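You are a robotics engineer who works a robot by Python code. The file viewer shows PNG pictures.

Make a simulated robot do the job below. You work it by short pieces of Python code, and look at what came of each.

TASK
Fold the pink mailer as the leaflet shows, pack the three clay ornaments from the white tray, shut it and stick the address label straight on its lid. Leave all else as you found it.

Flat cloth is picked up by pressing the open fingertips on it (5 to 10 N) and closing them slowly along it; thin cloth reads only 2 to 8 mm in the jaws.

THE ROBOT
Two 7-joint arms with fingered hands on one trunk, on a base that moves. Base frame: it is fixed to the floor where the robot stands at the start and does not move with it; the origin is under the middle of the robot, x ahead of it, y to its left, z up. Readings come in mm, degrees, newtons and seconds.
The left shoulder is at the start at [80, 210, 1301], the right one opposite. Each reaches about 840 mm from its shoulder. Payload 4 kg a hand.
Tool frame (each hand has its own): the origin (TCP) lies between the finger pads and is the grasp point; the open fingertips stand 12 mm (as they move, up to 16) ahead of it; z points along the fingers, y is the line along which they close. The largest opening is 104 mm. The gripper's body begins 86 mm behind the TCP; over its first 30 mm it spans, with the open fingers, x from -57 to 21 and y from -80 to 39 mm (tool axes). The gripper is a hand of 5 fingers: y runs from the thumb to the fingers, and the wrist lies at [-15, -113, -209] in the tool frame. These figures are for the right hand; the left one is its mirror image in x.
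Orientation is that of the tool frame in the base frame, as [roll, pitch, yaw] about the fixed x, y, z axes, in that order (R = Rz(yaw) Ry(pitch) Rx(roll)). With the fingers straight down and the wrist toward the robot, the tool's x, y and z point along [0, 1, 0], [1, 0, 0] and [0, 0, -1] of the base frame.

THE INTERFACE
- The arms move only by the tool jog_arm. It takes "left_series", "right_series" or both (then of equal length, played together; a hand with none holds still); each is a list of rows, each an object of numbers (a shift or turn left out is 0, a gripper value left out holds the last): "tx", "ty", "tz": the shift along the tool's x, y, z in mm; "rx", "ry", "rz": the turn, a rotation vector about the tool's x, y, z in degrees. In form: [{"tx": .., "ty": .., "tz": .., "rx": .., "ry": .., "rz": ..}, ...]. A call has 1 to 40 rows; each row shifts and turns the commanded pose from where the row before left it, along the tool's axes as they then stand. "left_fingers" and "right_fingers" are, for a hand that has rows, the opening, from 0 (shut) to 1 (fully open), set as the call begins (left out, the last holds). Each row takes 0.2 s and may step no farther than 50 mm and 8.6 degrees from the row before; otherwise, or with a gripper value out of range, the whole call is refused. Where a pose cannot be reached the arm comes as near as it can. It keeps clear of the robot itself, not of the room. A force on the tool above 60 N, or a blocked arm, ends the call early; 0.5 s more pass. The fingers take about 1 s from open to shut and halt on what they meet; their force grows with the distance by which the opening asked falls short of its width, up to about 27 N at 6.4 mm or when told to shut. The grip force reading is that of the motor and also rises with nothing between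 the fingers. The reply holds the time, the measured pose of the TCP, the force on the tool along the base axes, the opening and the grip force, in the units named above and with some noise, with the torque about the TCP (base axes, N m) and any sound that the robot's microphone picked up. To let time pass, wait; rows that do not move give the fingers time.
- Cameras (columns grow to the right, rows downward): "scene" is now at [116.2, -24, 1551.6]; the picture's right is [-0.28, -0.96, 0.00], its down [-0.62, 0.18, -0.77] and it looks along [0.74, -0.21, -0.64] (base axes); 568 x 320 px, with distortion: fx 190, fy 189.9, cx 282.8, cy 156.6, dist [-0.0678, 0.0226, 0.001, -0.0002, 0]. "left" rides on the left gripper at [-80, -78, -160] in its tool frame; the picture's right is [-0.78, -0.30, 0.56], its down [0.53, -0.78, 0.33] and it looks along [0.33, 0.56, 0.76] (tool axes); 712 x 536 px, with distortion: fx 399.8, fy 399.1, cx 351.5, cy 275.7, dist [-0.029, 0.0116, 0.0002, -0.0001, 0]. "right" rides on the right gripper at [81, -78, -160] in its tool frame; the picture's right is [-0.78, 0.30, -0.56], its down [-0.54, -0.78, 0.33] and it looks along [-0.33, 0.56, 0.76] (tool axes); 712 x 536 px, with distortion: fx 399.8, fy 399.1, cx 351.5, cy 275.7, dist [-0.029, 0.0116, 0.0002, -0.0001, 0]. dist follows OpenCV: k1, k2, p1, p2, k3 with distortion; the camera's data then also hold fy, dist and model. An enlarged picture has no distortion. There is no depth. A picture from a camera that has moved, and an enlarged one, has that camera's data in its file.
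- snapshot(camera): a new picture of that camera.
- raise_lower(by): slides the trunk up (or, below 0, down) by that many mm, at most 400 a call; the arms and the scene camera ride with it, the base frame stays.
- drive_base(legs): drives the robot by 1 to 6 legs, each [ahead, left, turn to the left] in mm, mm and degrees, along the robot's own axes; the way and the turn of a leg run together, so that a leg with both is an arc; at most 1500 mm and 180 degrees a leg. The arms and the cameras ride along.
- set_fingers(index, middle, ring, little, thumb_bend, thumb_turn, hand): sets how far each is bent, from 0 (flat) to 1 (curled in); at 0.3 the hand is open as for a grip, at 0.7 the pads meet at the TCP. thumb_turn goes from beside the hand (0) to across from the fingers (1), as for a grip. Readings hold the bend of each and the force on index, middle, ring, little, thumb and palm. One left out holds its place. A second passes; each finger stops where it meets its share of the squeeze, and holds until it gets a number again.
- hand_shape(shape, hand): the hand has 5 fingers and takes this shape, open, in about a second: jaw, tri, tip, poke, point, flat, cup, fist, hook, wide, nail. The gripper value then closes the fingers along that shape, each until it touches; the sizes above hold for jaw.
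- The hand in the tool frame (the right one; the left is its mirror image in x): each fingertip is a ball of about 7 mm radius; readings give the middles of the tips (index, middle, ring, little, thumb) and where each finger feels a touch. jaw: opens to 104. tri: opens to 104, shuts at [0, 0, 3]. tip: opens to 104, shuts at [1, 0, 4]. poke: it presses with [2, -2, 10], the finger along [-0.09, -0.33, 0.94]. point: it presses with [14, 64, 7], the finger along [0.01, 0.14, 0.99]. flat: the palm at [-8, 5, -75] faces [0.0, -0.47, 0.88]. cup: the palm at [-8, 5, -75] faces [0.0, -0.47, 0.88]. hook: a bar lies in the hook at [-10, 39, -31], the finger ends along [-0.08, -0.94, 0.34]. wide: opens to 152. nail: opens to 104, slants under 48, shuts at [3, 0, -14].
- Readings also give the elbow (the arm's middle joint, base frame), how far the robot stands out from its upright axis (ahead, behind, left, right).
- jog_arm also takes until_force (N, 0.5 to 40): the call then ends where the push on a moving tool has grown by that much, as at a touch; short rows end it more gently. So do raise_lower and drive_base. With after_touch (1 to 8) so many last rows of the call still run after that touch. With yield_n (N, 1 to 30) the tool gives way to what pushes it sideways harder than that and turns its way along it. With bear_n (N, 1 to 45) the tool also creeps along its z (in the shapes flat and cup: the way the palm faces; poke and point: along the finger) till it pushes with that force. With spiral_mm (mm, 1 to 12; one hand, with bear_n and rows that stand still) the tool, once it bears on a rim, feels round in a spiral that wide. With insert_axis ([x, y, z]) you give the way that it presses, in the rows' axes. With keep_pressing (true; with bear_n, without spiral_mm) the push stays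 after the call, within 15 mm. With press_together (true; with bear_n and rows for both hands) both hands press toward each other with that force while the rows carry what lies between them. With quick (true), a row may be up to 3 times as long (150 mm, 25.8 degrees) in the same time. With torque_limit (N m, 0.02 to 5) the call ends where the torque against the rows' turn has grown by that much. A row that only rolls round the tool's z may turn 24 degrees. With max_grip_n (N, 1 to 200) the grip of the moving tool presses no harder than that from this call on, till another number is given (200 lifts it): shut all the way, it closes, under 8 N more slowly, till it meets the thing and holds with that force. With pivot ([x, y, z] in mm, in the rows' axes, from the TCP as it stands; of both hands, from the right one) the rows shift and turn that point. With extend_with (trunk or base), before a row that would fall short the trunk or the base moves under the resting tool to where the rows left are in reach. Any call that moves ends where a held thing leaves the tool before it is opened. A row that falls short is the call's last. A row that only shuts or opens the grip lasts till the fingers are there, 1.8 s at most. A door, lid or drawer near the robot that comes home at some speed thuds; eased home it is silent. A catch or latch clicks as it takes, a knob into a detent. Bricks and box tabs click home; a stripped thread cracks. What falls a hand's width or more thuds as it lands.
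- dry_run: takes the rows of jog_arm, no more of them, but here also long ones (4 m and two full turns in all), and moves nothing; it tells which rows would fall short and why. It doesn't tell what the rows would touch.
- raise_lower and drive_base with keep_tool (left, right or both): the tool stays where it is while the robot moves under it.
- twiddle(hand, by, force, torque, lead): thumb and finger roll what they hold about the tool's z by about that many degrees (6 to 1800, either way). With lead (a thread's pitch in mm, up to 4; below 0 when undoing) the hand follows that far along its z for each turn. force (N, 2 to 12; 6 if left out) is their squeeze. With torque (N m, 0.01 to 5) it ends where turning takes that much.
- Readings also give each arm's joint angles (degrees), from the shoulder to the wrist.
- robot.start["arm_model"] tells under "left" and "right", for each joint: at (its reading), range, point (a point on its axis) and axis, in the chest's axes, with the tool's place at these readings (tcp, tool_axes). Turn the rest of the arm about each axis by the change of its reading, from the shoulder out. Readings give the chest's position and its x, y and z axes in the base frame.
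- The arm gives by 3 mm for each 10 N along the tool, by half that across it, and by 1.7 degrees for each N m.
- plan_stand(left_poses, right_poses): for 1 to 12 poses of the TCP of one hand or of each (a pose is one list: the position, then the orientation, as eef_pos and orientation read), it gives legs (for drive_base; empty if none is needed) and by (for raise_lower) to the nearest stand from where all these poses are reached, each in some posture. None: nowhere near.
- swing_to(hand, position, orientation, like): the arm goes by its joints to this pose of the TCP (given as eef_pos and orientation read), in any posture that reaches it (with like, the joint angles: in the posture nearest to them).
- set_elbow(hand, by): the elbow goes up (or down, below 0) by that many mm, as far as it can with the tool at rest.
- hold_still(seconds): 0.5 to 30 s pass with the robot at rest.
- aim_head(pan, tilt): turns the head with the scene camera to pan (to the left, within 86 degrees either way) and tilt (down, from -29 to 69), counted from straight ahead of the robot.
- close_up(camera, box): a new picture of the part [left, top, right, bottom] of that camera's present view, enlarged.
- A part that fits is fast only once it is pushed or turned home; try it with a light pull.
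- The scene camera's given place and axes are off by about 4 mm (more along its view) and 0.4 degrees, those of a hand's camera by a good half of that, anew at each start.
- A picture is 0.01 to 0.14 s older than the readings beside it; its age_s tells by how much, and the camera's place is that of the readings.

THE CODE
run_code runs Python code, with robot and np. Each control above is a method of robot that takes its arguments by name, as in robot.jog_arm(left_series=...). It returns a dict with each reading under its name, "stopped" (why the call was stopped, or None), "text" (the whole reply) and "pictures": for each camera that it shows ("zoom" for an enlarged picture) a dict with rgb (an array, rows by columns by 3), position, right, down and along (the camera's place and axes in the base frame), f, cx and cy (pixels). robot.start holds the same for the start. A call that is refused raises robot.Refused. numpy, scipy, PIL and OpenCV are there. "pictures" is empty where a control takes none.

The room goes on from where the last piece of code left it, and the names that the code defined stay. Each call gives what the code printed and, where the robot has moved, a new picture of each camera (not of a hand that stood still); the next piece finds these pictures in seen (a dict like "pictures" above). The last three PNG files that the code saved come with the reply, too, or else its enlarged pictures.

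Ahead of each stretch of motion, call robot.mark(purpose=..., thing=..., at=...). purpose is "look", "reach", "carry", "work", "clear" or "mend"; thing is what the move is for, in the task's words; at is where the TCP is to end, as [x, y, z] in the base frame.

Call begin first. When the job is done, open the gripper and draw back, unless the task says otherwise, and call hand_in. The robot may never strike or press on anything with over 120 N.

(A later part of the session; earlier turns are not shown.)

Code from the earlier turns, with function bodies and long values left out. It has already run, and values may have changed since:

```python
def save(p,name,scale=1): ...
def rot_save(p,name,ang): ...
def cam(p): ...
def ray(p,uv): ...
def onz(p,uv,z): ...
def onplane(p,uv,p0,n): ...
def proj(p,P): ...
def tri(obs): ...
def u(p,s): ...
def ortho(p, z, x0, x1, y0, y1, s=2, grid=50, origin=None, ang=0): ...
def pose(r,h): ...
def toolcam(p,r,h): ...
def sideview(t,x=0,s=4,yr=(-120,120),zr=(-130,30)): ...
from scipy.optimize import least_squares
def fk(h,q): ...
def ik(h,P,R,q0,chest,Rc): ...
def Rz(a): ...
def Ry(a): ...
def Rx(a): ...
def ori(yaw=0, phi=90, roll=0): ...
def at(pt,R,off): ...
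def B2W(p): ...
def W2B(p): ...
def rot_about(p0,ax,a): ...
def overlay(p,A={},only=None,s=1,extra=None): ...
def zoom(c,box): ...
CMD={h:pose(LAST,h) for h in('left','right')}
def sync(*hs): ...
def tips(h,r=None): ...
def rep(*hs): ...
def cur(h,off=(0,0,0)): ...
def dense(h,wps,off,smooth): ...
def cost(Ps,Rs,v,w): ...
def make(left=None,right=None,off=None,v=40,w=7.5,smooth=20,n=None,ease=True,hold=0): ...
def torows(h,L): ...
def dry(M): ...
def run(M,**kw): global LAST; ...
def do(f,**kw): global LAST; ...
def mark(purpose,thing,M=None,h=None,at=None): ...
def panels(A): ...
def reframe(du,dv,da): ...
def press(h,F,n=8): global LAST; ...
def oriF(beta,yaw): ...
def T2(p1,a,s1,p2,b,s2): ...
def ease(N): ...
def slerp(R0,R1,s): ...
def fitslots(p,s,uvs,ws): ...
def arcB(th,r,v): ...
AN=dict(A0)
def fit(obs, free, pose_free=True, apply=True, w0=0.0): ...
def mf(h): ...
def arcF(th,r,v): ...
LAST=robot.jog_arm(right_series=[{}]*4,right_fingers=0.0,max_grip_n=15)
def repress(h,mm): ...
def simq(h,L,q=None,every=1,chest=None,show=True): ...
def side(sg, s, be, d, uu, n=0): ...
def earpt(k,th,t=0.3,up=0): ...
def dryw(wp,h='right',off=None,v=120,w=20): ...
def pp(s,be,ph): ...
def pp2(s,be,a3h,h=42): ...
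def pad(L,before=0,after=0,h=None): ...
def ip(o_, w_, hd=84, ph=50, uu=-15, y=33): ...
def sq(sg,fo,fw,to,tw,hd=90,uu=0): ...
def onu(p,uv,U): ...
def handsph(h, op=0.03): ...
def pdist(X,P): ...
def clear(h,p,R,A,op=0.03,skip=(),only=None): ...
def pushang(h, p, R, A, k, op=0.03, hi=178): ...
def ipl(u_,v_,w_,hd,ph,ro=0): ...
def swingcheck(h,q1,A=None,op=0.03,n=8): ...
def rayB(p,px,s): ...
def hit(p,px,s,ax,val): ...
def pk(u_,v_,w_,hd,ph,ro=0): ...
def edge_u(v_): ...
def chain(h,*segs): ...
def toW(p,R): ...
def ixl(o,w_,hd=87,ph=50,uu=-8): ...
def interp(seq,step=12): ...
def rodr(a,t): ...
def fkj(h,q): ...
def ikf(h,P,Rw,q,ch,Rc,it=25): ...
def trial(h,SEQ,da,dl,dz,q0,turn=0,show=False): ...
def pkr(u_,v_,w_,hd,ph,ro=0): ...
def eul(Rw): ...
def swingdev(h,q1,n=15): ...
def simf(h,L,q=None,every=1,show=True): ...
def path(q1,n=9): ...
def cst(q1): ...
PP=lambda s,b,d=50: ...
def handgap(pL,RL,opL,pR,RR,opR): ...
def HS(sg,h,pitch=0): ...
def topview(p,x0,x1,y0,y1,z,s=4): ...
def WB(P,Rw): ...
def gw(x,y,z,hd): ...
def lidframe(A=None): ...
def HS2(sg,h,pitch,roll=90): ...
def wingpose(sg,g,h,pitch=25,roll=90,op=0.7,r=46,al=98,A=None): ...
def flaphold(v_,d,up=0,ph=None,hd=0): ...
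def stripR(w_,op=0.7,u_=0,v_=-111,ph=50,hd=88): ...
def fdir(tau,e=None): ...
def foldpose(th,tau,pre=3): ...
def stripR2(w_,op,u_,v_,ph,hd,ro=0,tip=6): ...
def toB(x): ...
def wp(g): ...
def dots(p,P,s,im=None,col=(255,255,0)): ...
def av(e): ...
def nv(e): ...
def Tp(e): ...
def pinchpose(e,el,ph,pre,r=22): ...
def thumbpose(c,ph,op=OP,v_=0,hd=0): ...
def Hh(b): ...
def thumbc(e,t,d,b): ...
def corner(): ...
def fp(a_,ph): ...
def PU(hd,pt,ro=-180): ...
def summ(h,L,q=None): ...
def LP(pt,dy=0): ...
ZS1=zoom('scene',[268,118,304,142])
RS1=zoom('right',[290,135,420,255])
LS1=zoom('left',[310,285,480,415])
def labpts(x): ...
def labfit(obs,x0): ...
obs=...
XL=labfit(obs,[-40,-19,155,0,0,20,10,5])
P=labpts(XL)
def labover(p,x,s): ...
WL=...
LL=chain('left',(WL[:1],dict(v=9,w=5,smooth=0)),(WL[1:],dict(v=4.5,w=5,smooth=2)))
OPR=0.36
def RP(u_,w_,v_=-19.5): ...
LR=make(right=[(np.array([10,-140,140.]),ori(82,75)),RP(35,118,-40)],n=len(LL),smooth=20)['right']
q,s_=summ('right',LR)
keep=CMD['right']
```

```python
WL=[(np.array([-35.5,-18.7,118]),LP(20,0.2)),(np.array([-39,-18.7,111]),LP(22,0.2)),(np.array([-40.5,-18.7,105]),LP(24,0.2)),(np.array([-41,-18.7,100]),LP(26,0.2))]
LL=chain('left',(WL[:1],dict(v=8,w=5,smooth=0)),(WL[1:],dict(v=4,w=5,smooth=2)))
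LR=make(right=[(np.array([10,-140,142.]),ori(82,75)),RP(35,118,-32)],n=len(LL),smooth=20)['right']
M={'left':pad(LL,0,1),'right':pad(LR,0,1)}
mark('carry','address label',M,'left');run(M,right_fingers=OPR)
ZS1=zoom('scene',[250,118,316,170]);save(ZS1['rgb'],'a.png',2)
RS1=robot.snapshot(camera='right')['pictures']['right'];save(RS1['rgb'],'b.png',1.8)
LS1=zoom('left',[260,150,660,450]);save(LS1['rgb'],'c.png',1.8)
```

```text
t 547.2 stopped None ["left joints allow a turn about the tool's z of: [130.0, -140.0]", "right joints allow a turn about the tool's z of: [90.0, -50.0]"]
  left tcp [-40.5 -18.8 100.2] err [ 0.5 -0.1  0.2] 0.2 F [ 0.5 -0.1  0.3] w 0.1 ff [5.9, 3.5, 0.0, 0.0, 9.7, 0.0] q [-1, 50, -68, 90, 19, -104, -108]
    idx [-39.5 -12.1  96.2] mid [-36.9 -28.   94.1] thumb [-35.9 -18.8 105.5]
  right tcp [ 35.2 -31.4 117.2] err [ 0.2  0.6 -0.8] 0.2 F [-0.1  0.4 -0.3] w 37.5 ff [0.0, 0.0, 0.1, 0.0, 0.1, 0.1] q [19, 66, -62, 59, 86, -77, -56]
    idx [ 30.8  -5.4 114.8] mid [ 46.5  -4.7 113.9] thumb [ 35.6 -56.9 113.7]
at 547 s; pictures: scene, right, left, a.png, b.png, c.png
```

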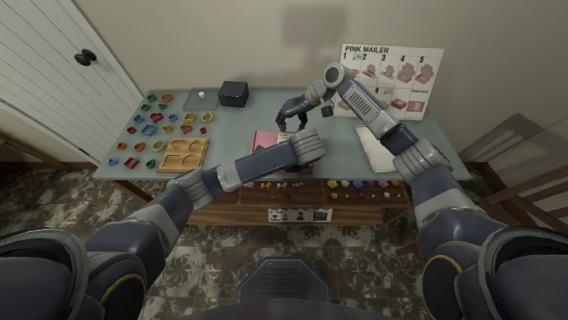

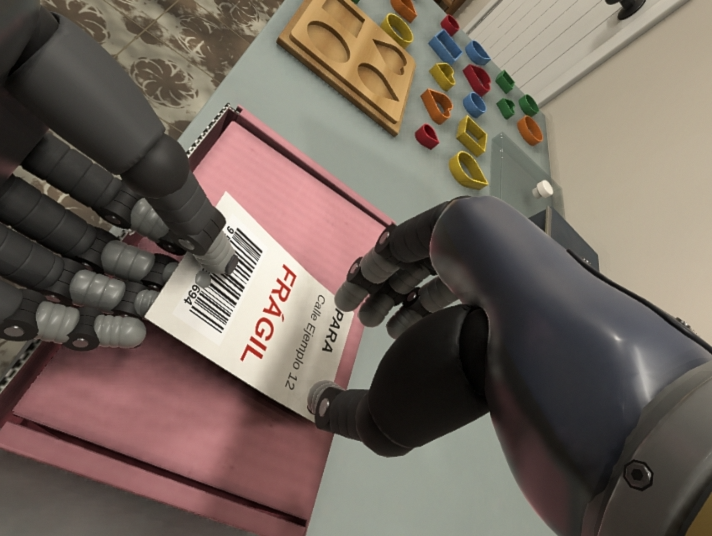

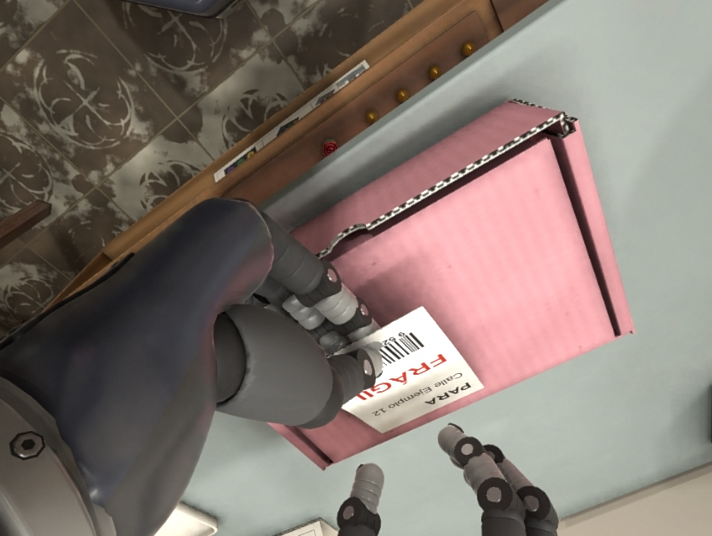

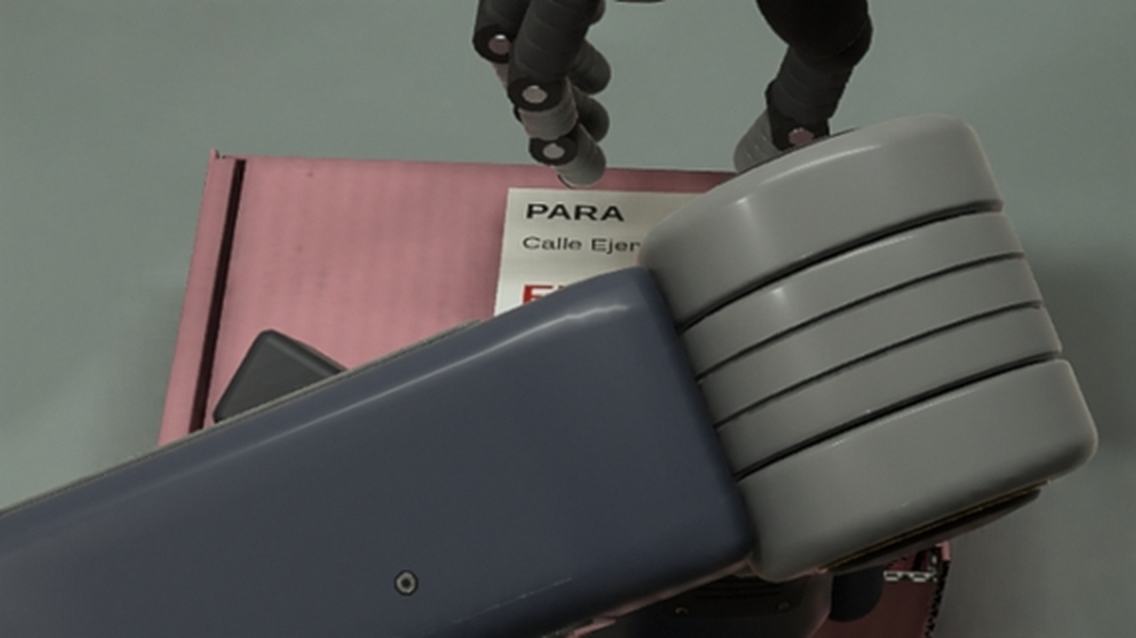

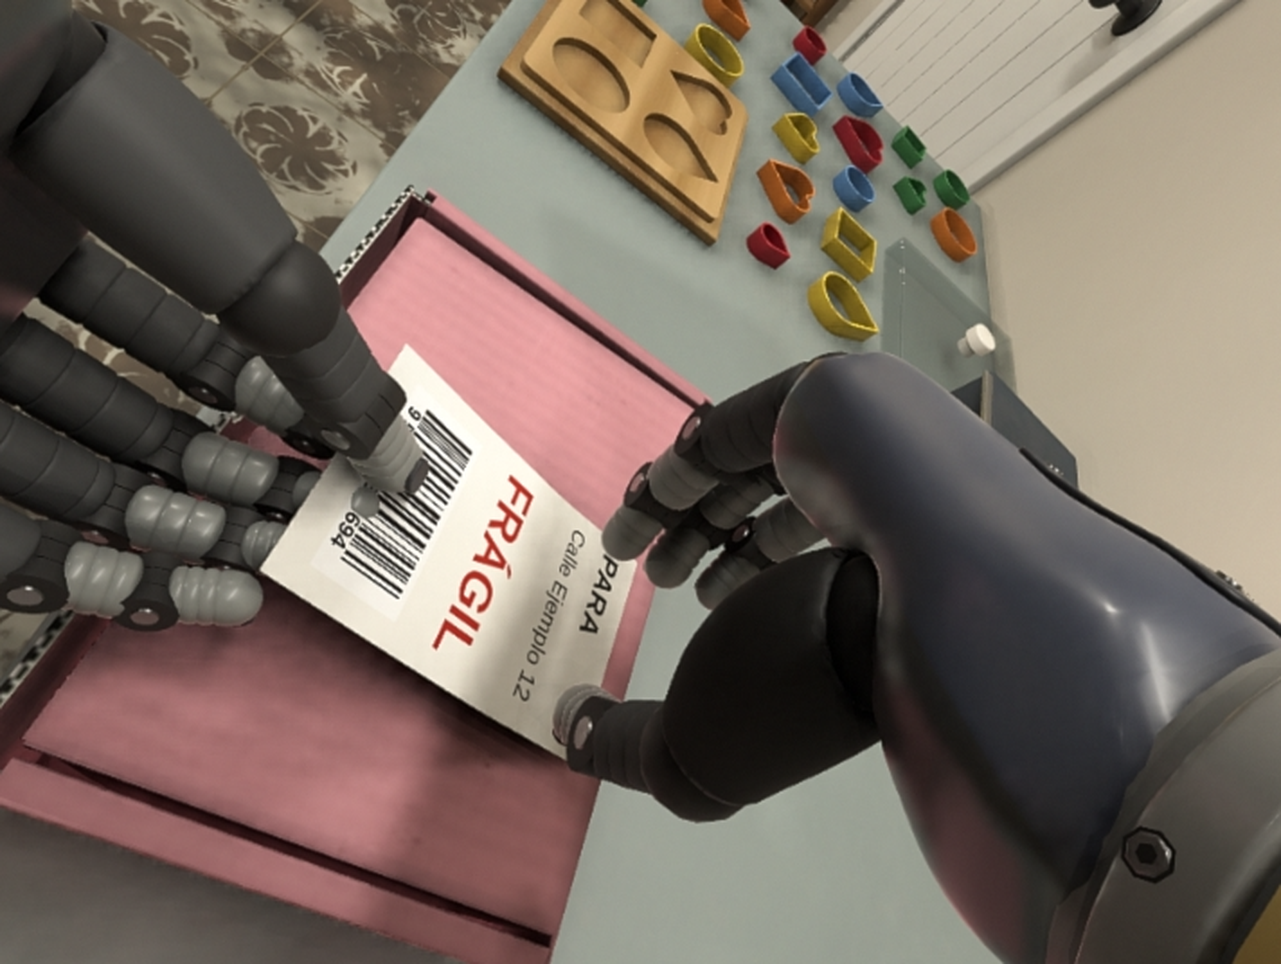

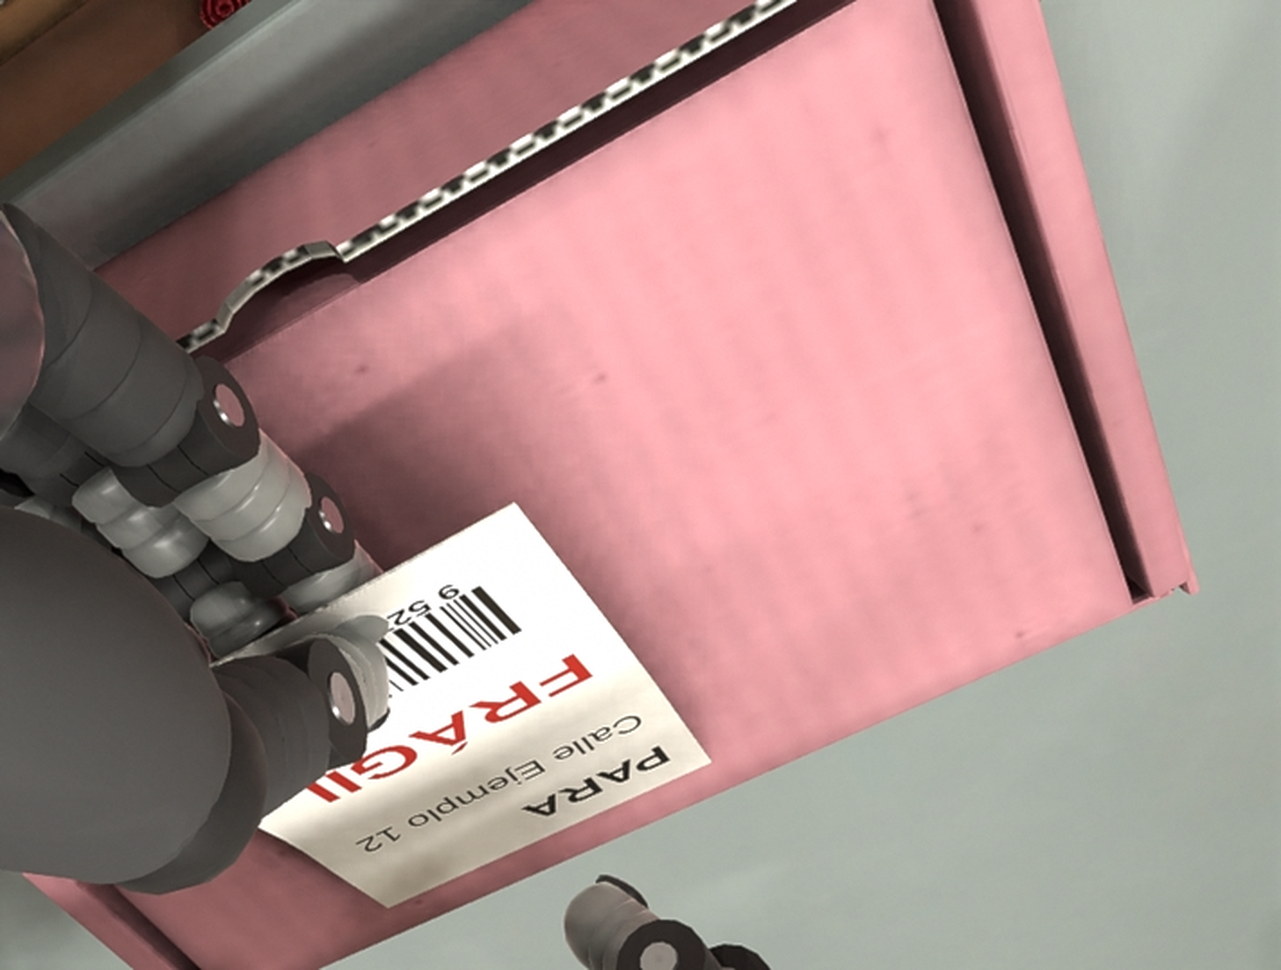

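```python
a1=hit(LS1,(711,764),1.8,2,72.3);a2=hit(LS1,(388,908),1.8,2,72.3);print(a1,a2,np.degrees(np.arctan2(-(a1-a2)[0],(a1-a2)[1])),np.linalg.norm(a1-a2))
b1=hit(LS1,(1130,603),1.8,2,72.3);b2=hit(LS1,(345,961),1.8,2,72.3);print(b1,b2,np.degrees(np.arctan2(-(b1-b2)[0],(b1-b2)[1])))
print(hit(ZS1,(508,188),2,2,72.3),hit(ZS1,(690,193),2,2,72.3),hit(ZS1,(246,159),2,2,72.3),hit(ZS1,(730,173),2,2,72.3))
obs=[(LS1,1.8,0,0,(515,503)),(LS1,1.8,3,0,(711,764)),(LS1,1.8,3,1,(388,908)),(RS1,1.8,0,0,(406,345)),(RS1,1.8,0,1,(260,570)),(ZS1,2,3,0,(508,188))]
XL=labfit(obs,[-49,-19,104,0,0,20,2,-10]);print(labpts(XL).round(1))
```

```text
[60.1 19.2 72.3] [ 59.4 -56.1  72.3] -0.540159964978556 75.32911218572305
[ 67.6 103.1  72.3] [ 69.5 -72.9  72.3] 0.6149402118610123
[60.  18.3 72.3] [ 60.5 -39.1  72.3] [ 68.6 102.4  72.3] [ 69.5 -51.6  72.3]
[-48.2 -18.9 104.2  -0.1   0.2  17.1   1.2  -3. ] [0.9 0.3 0.5 1.1 0.5 0.5]
[[[-48.1  19.2 104.3]
  [-48.3 -57.  104.1]]

 [[-11.6  19.1  93.1]
  [-11.9 -57.1  92.9]]

 [[ 24.5  19.   81.2]
  [ 24.3 -57.2  81. ]]

 [[ 61.3  18.9  71.1]
  [ 61.  -57.3  70.9]]]
at 547 s; pictures: none, as the robot has not moved
```

```python
LR=chain('right',([RP(37,96,-19.5)],dict(n=3,ease=False)),([RP(37,77.5,-19.5)],dict(n=6,ease=False)))
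p,R=cur('left');LL=pad(make(left=[(p+[2,0,0],R)],n=3,ease=False)['left'],4,2,'left')
M={'left':pad(LL,0,3),'right':pad(LR,0,3)}
mark('work','address label (press it on)',M,'right');run(M)
print(LAST['right_touch'])
RS1=robot.snapshot(camera='right')['pictures']['right'];save(RS1['rgb'],'b.png',1.8)
LS1=zoom('left',[260,150,660,450]);save(LS1['rgb'],'c.png',1.8)
```

```text
t 549.8 stopped None ["left joints allow a turn about the tool's z of: [130.0, -140.0]", "right joints allow a turn about the tool's z of: [70.0, -40.0]"]
  left tcp [-38.8 -19.9  99.7] err [ 0.2 -1.2 -0.3] 0.3 F [ 0.7  0.1 -0.8] w 0.1 ff [6.2, 3.5, 0.0, 0.0, 9.4, 0.1] q [-1, 50, -67, 90, 19, -104, -108]
    idx [-37.8 -13.2  95.6] mid [-35.3 -29.2  93.6] thumb [-34.2 -19.9 105. ]
  right tcp [ 37.  -18.9  80.2] err [0.  0.6 2.7] 0.4 F [-0.2 -0.3  7. ] w 37.7 ff [0.0, 0.0, 0.1, 0.0, 7.0, 0.0] q [17, 63, -62, 56, 85, -73, -59]
    idx [32.8  7.1 77.6] mid [48.4  7.7 76.8] thumb [ 36.1 -45.9  75.6]
[None, None, None, None, [3.2, -29.6, 11.5]]
at 550 s; pictures: scene, right, b.png, c.png
```

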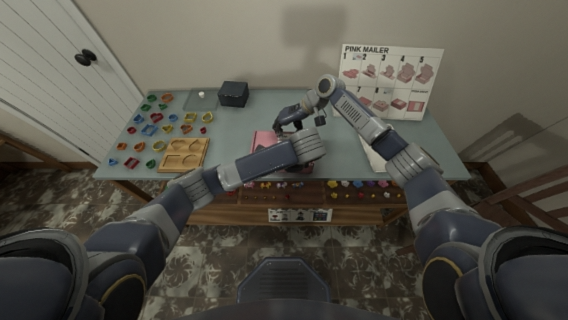

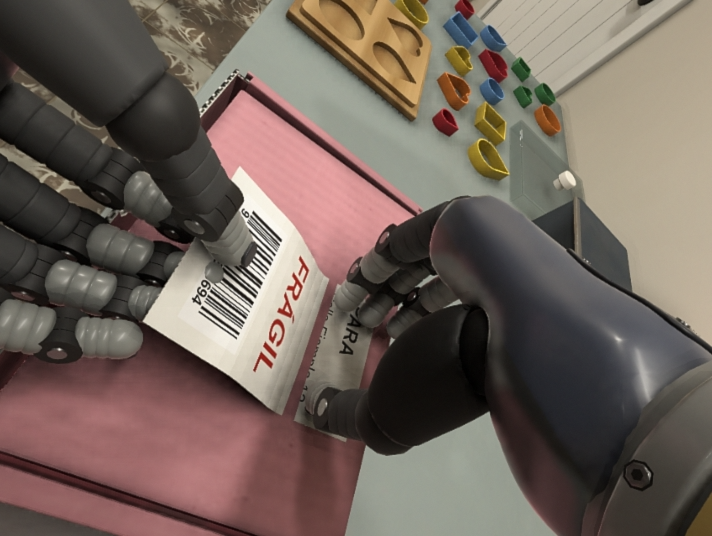

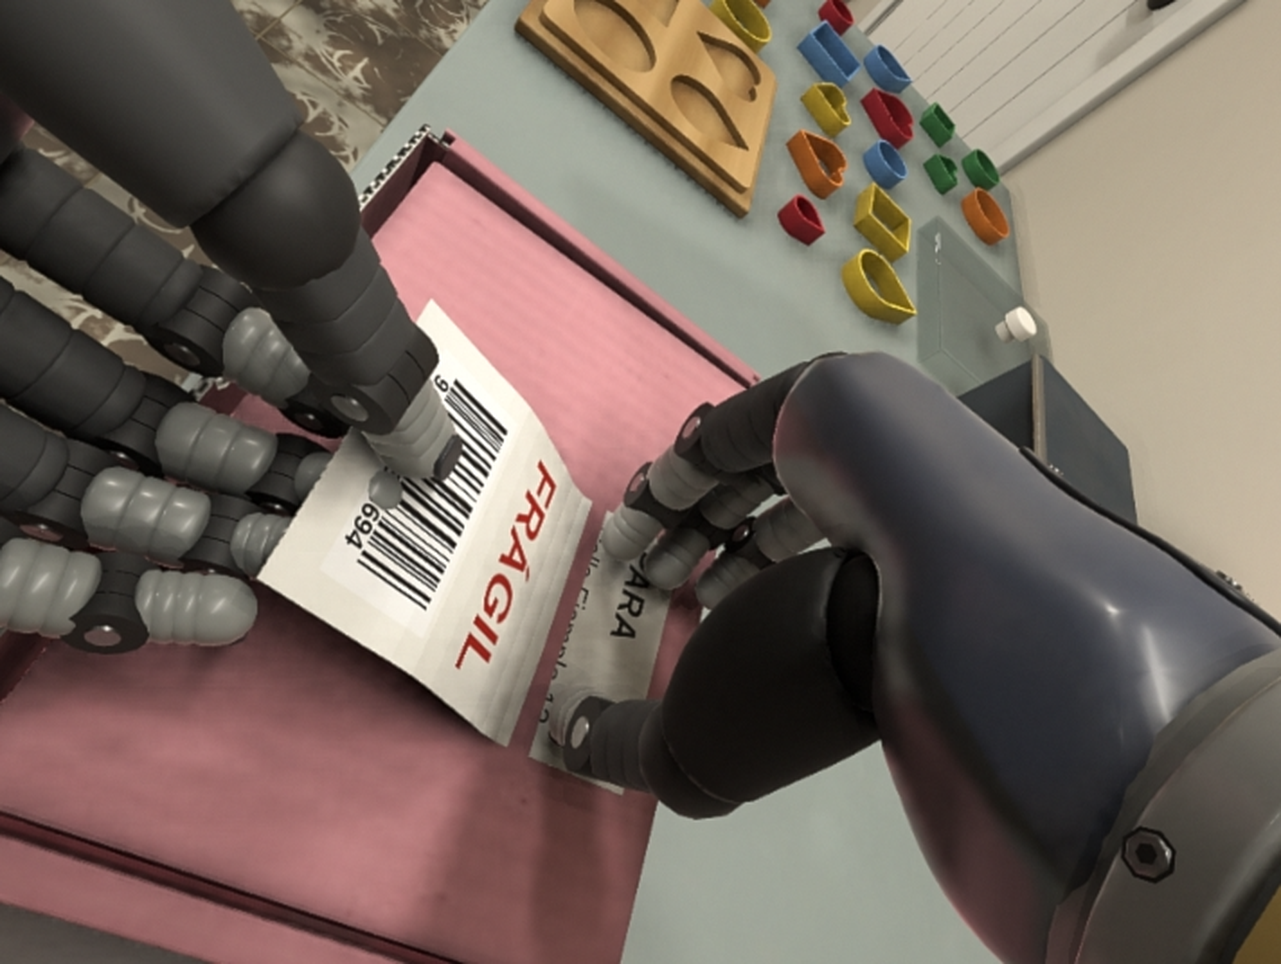

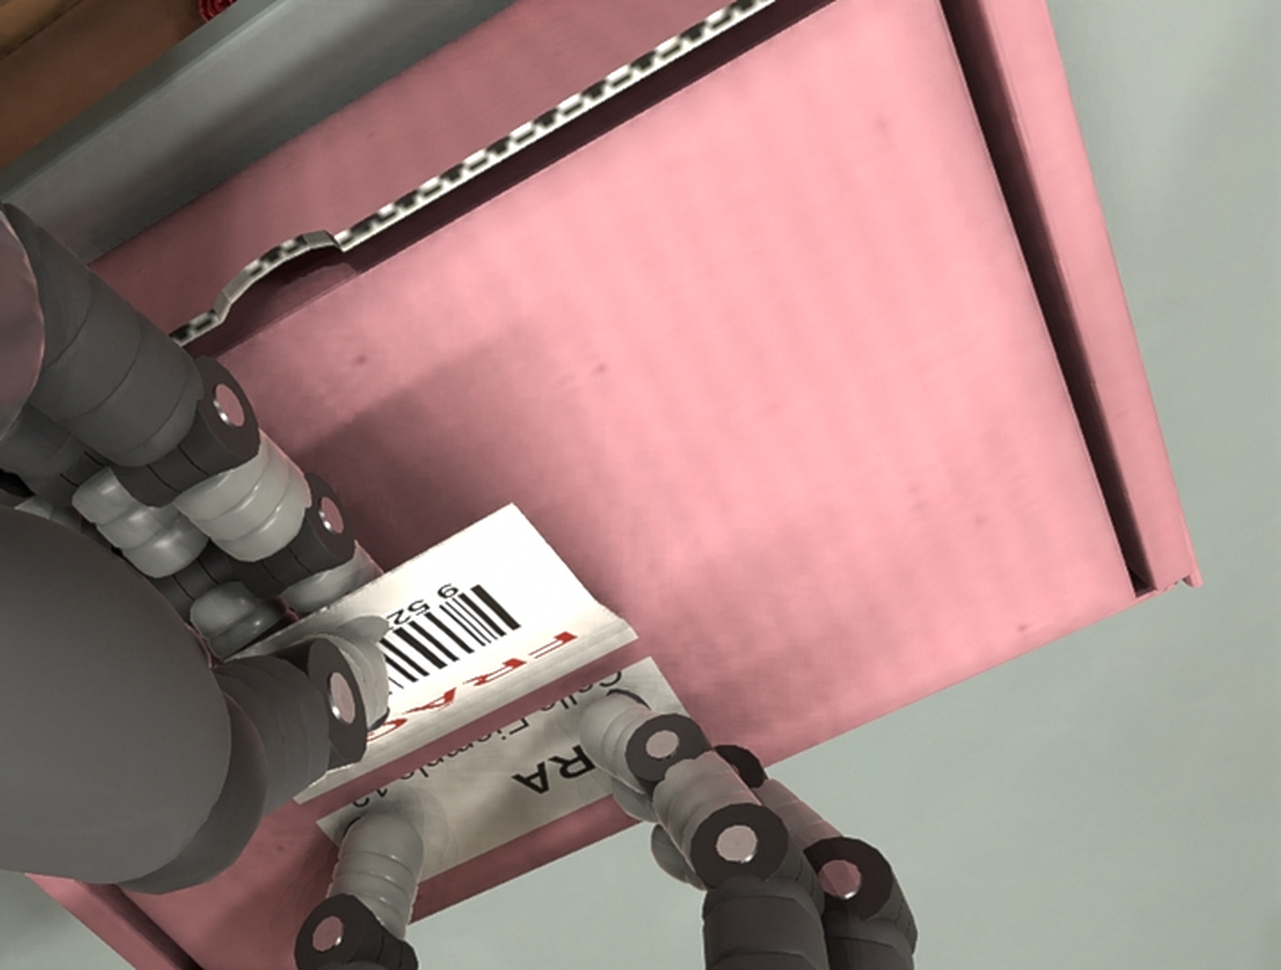

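```python
p,R=cur('left')
LL=chain('left',([(p+[-6,0,3],R),(p+[-36,0,4],R)],dict(v=7,w=5,smooth=3,ease=False)),([(p+[-55,25,25],LP(24)),(np.array([-85,170,175.]),PU(0,32,130))],dict(v=28,w=7,smooth=20)))
print(summ('left',LL)[1]);print([min(v[0] for v in clear('left',*toB(x),AN,0.08,only=['lid','f','s1l']).values()) for x in LL])
print([handgap(*toB(x),0.08,*RP(37,78),OPR)[0] for x in LL],handgap(*toB(LL[-1]),0.08,*RP(-40,78),OPR))
```

```text
n 16 q [49, 29, -44, 121, 51, -101, -121] j6 -111..-100 step 7 marg 3 e 0.2 elbow [-397.  298.  122.] minw 121
[5.5, 4.9, 6.0, 4.5, 5.7, 9.1, 19.9, 36.3, 44.1, 49.8, 55.4, 61.6, 68.3, 78.0, 89.2, 95.2]
[52, 57, 63, 69, 75, 80, 90, 97, 101, 106, 109, 116, 125, 139, 153, 159] (117, (26, 47))
at 550 s; pictures: none, as the robot has not moved
```

```python
LL=chain('left',([(p+[-6,0,3],R),(p+[-38,0,5],Rz(-3)@R)],dict(v=7,w=5,smooth=3,ease=False)),([(p+[-52,25,28],LP(22,-12)),(np.array([-45,175,175.]),PU(-18,24,140))],dict(v=28,w=7,smooth=20)))
print(summ('left',LL)[1]);print([min(v[0] for v in clear('left',*toB(x),AN,0.08,only=['lid','f','s1l']).values()) for x in LL])
def RP(u_,w_,v_=-19.5,ph=91): return (np.array([u_,v_,w_],float),ori(88,ph))
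LR=make(right=[RP(37,75.5)],n=3,ease=False)['right']
M={'left':LL,'right':pad(LR,0,len(LL)-3)}
mark('clear','address label',M,'left');run(M,left_fingers=0.08)
RS1=robot.snapshot(camera='right')['pictures']['right'];save(RS1['rgb'],'b.png',1.8)
ZS1=zoom('scene',[238,118,326,180]);save(ZS1['rgb'],'a.png',2.2)
```

```text
n 15 q [55, 39, -52, 109, 64, -94, -149] j6 -107..-93 step 9 marg 7 e 0.1 elbow [-387.  345.  149.] minw 147
[5.4, 5.2, 5.9, 5.1, 7.4, 11.6, 21.5, 36.5, 41.1, 46.0, 52.3, 59.5, 71.9, 86.7, 94.5]
t 553.9 stopped None ["left joints allow a turn about the tool's z of: [160.0, -180.0]", "right joints allow a turn about the tool's z of: [180.0, -40.0]"]
  left tcp [-44.4 173.8 175. ] err [ 0.6 -1.2  0. ] 0.1 F [ 0.2  0.4 -0.2] w 6.9 ff [0.1, 0.1, 0.0, 0.0, 0.0, 0.0] q [55, 38, -52, 110, 64, -94, -148]
    idx [-46.5 171.8 161.9] mid [-46.8 158.8 172.7] thumb [-36.  179.2 182.1]
  right tcp [ 36.6 -19.2  79.3] err [-0.4  0.3  3.8] 0.8 F [ 0.7 -1.1  9.6] w 38.9 ff [4.3, 1.4, 0.1, 0.1, 3.4, 0.0] q [16, 64, -63, 55, 84, -74, -57]
    idx [32.3  6.8 75.9] mid [48.   7.3 75. ] thumb [ 35.8 -47.7  77. ]
at 554 s; pictures: scene, left, b.png, a.png
```

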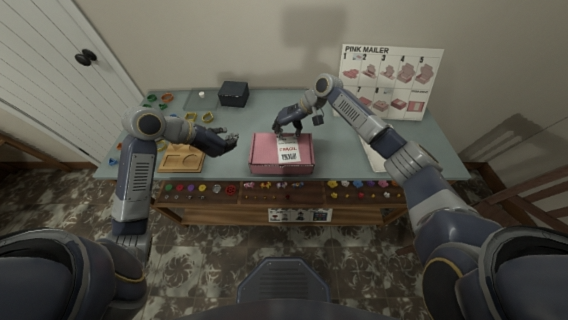

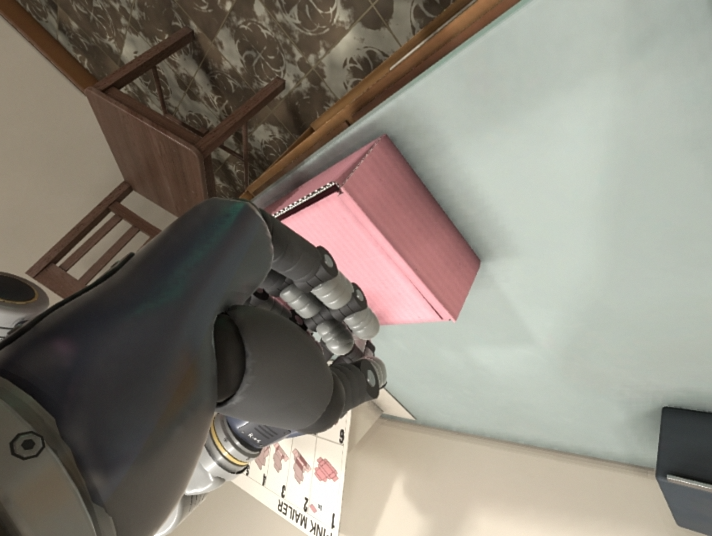

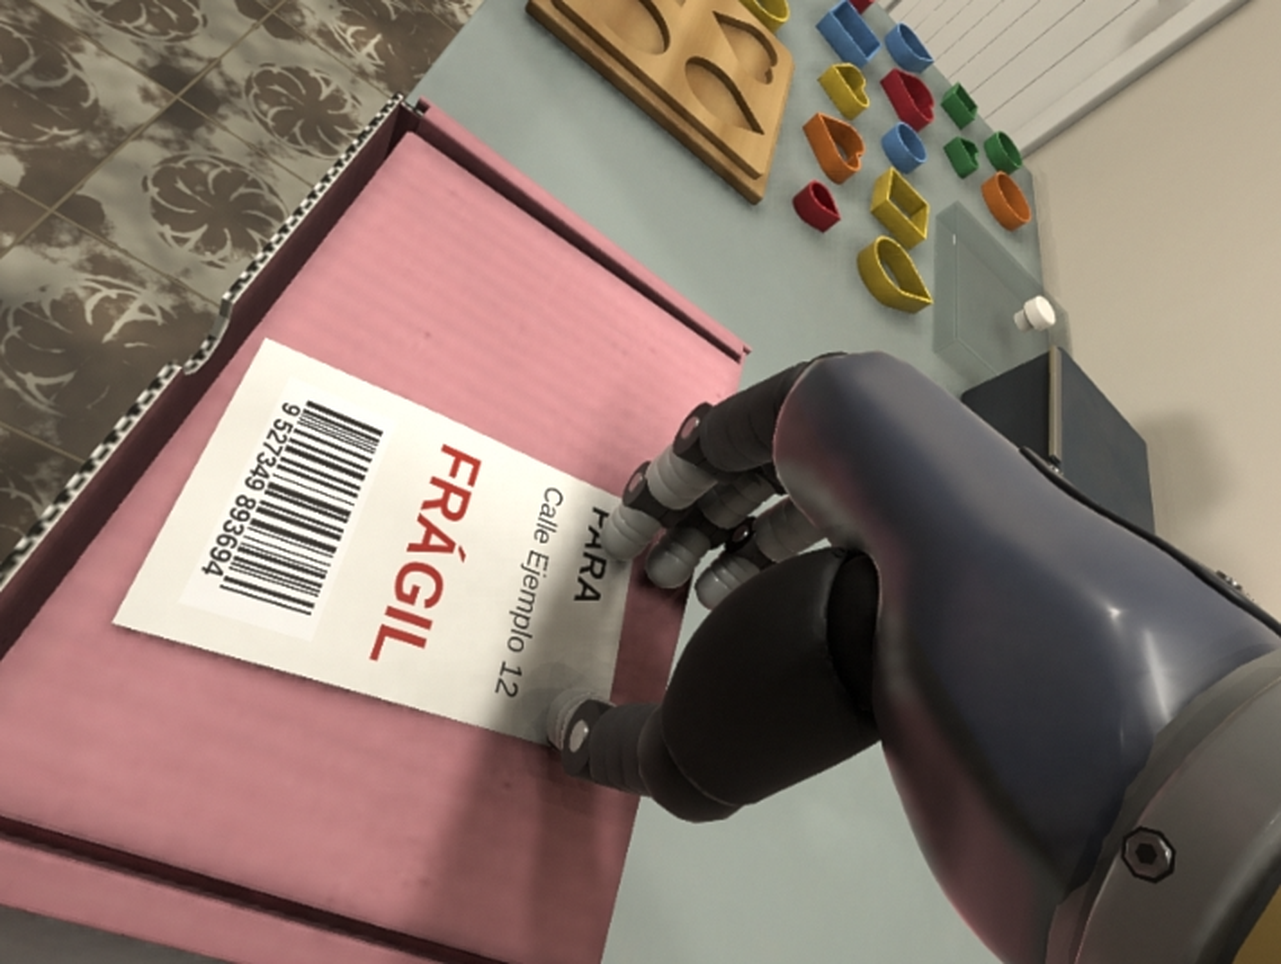

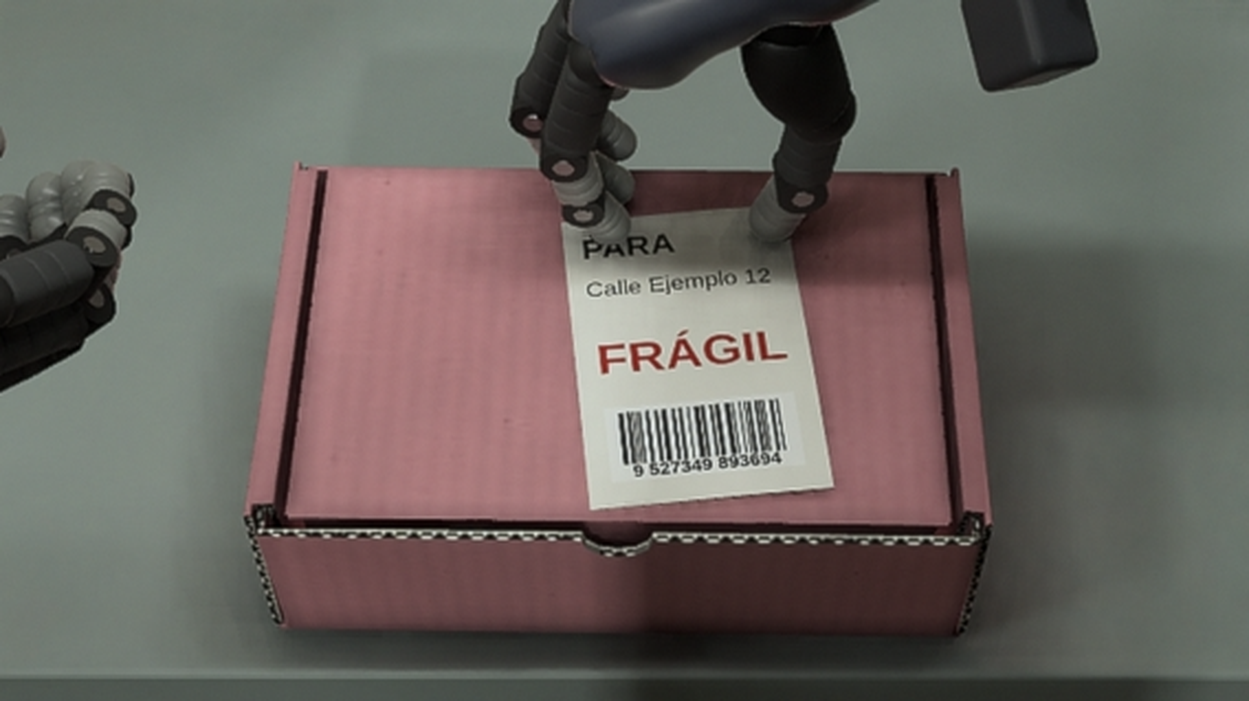

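```python
def wl(u_): return 69.7+0.038*u_
def hitlid(p,px,s,dw=0):
    X=hit(p,px,s,2,70)
    for _ in range(3): X=hit(p,px,s,2,wl(X[0])+dw)
    return X
def quad(P,name):
    a1=np.degrees(np.arctan2(*(P[3]-P[0]+P[2]-P[1])[1::-1]));a2=np.degrees(np.arctan2(*(P[0]-P[1]+P[3]-P[2])[1::-1]))-90
    print(name,P.round(1).tolist(),'c',P.mean(0).round(1),'ang',a1.round(2),a2.round(2),[np.linalg.norm(P[i]-P[(i+1)%4]).round(1) for i in range(4)])
quad(np.array([hitlid(ZS1,c,2.2) for c in [(286,519),(952,526),(926,174),(328,168)]]),'lid')
quad(np.array([hitlid(ZS1,c,2.2,.6) for c in [(590,510),(833,488),(789,204),(561,221)]]),'label')
print([hitlid(RS1,c,1.8,.6).round(1) for c in [(266,338),(113,623),(545,745),(611,697),(620,497),(410,133),(742,362)]])
print(LAST['text'][-900:])
zz=zoom('right',[40,160,400,440]);save(zz['rgb'],'b.png',1.8)
```

```text
lid [[-81.3, 101.9, 66.6], [-74.7, -103.3, 66.9], [65.1, -99.3, 72.2], [58.7, 106.2, 71.9]] c [-8.   1.3 69.4] ang 1.69 1.82 [np.float64(205.4), np.float64(140.0), np.float64(205.6), np.float64(140.2)]
label [[-74.3, 8.3, 67.5], [-63.0, -66.8, 67.9], [49.4, -52.4, 72.2], [38.6, 24.5, 71.8]] c [-12.3 -21.6  69.8] ang 7.73 8.26 [np.float64(75.9), np.float64(113.4), np.float64(77.7), np.float64(114.2)]
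[array([-75.6,  10.7,  67.4]), array([-65. , -64. ,  67.8]), array([ 31.3, -50.8,  71.5]), array([ 45. , -32.1,  72. ]), array([28.1, 25.5, 71.4]), array([-80.8, 103. ,  67.2]), array([ 56.9, 108.2,  72.5])]
que: [0.03, 0.05, 0.01]
right_width: 38.9
right_finger_force: 0.0
right_shape: jaw
right_bend: [0.56, 0.55, 0.56, 0.55, 0.55, 1.0]
right_finger forces: [4.3, 1.4, 0.1, 0.1, 3.4, 0.0]
right_fingertips: [[5.2, 25.8, 3.3], [-10.4, 26.9, 4.2], [-26.8, 26.1, 0.0], [-42.8, 28.4, -11.6], [-0.2, -28.5, 2.4]]
right_touch: [[10.1, 27.1, 12.1], [-14.1, 23.6, 12.3], -, -, [3.8, -31.2, 12.5]]
right_joint angles: [15.8, 64.1, -62.7, 55.0, 83.7, -73.6, -57.4]
right_elbow: [420.0, -635.6, 1077.8]
left joints allow a turn about the tool's z of: [160.0, -180.0]
right joints allow a turn about the tool's z of: [180.0, -40.0]
trunk travel left (down, up): [-590.0, 250.0]
robot x, y, heading: [44.6, -400.2, 10.0]
stands out: [639.0, 270.0, 431.0, 376.0]
chest position: [44.2, -400.4, 1214.1]
chest axes: [[0.9845, 0.1755, -0.0019], [-0.1755, 0.9845, -0.0003], [0.0019, 0.0006, 1.0]]
head pan, tilt: [0.0, 55.0]
at 554 s; pictures: b.png
```

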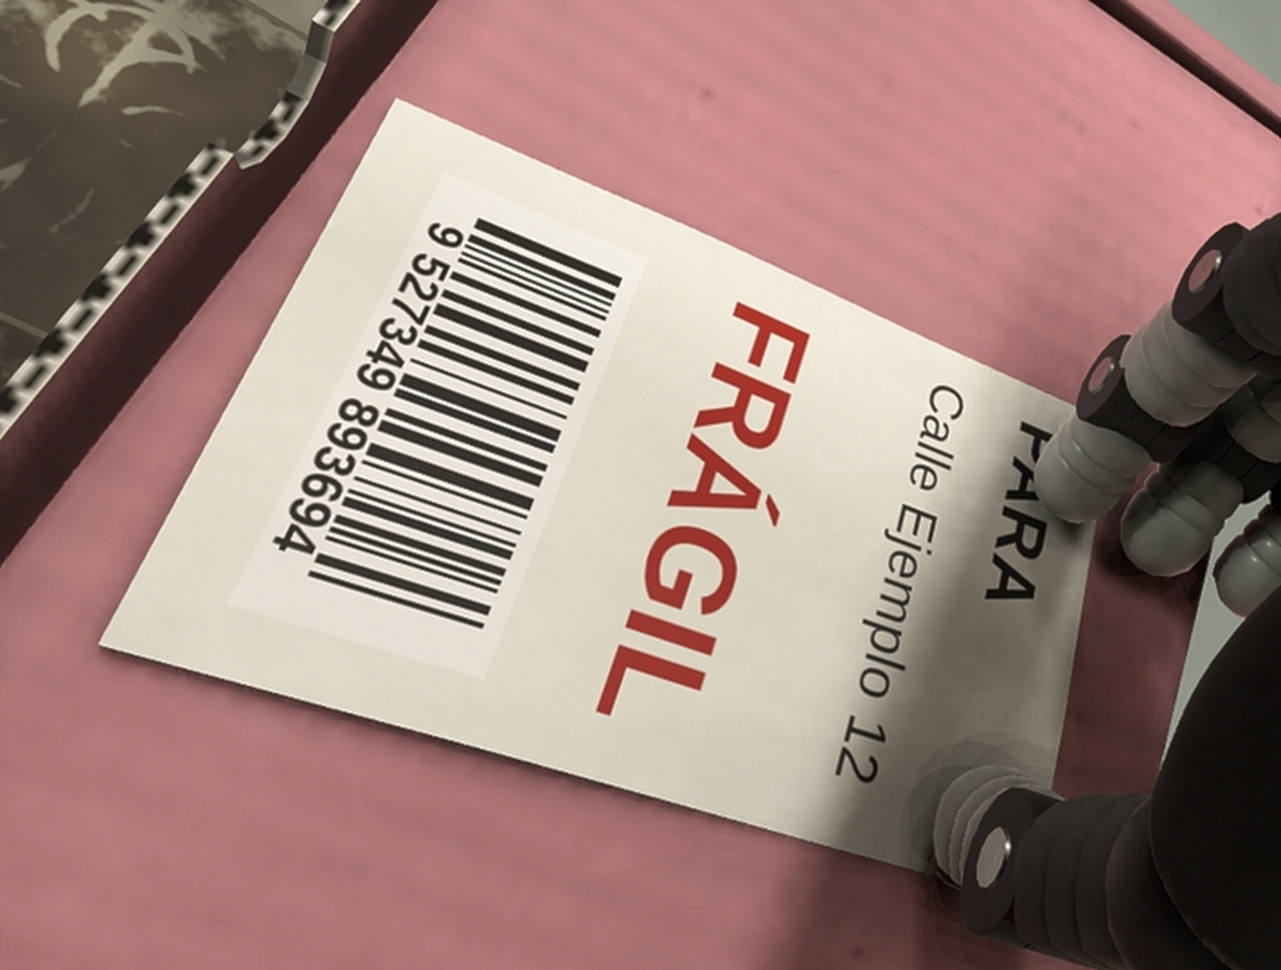

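```python
for a_,b_ in (((590,510),(266,338)),((833,488),(113,623)),((286,519),(410,133))):
    X,e=tri([(ZS1,u(a_,2.2)),(RS1,u(b_,1.8))]);X=W2B(X);print(X,e,'over lid',X[2]-wl(X[0]+7))
z1=zoom('right',[45,310,185,415]);save(z1['rgb'],'a.png',1.6)
z2=zoom('right',[200,350,340,455]);save(z2['rgb'],'b.png',1.6)
z3=zoom('left',[270,170,480,330]);save(z3['rgb'],'c.png',1.6)
```

```text
[-75.5   8.6  70. ] [0.6, 0.6] over lid 2.8622030253890784
[-64.9 -65.5  71.3] [1.0, 1.0] over lid 3.8430264473483504
[-81.1 102.2  67.3] [0.6, 0.6] over lid 0.3947496833319235
at 554 s; pictures: a.png, b.png, c.png
```

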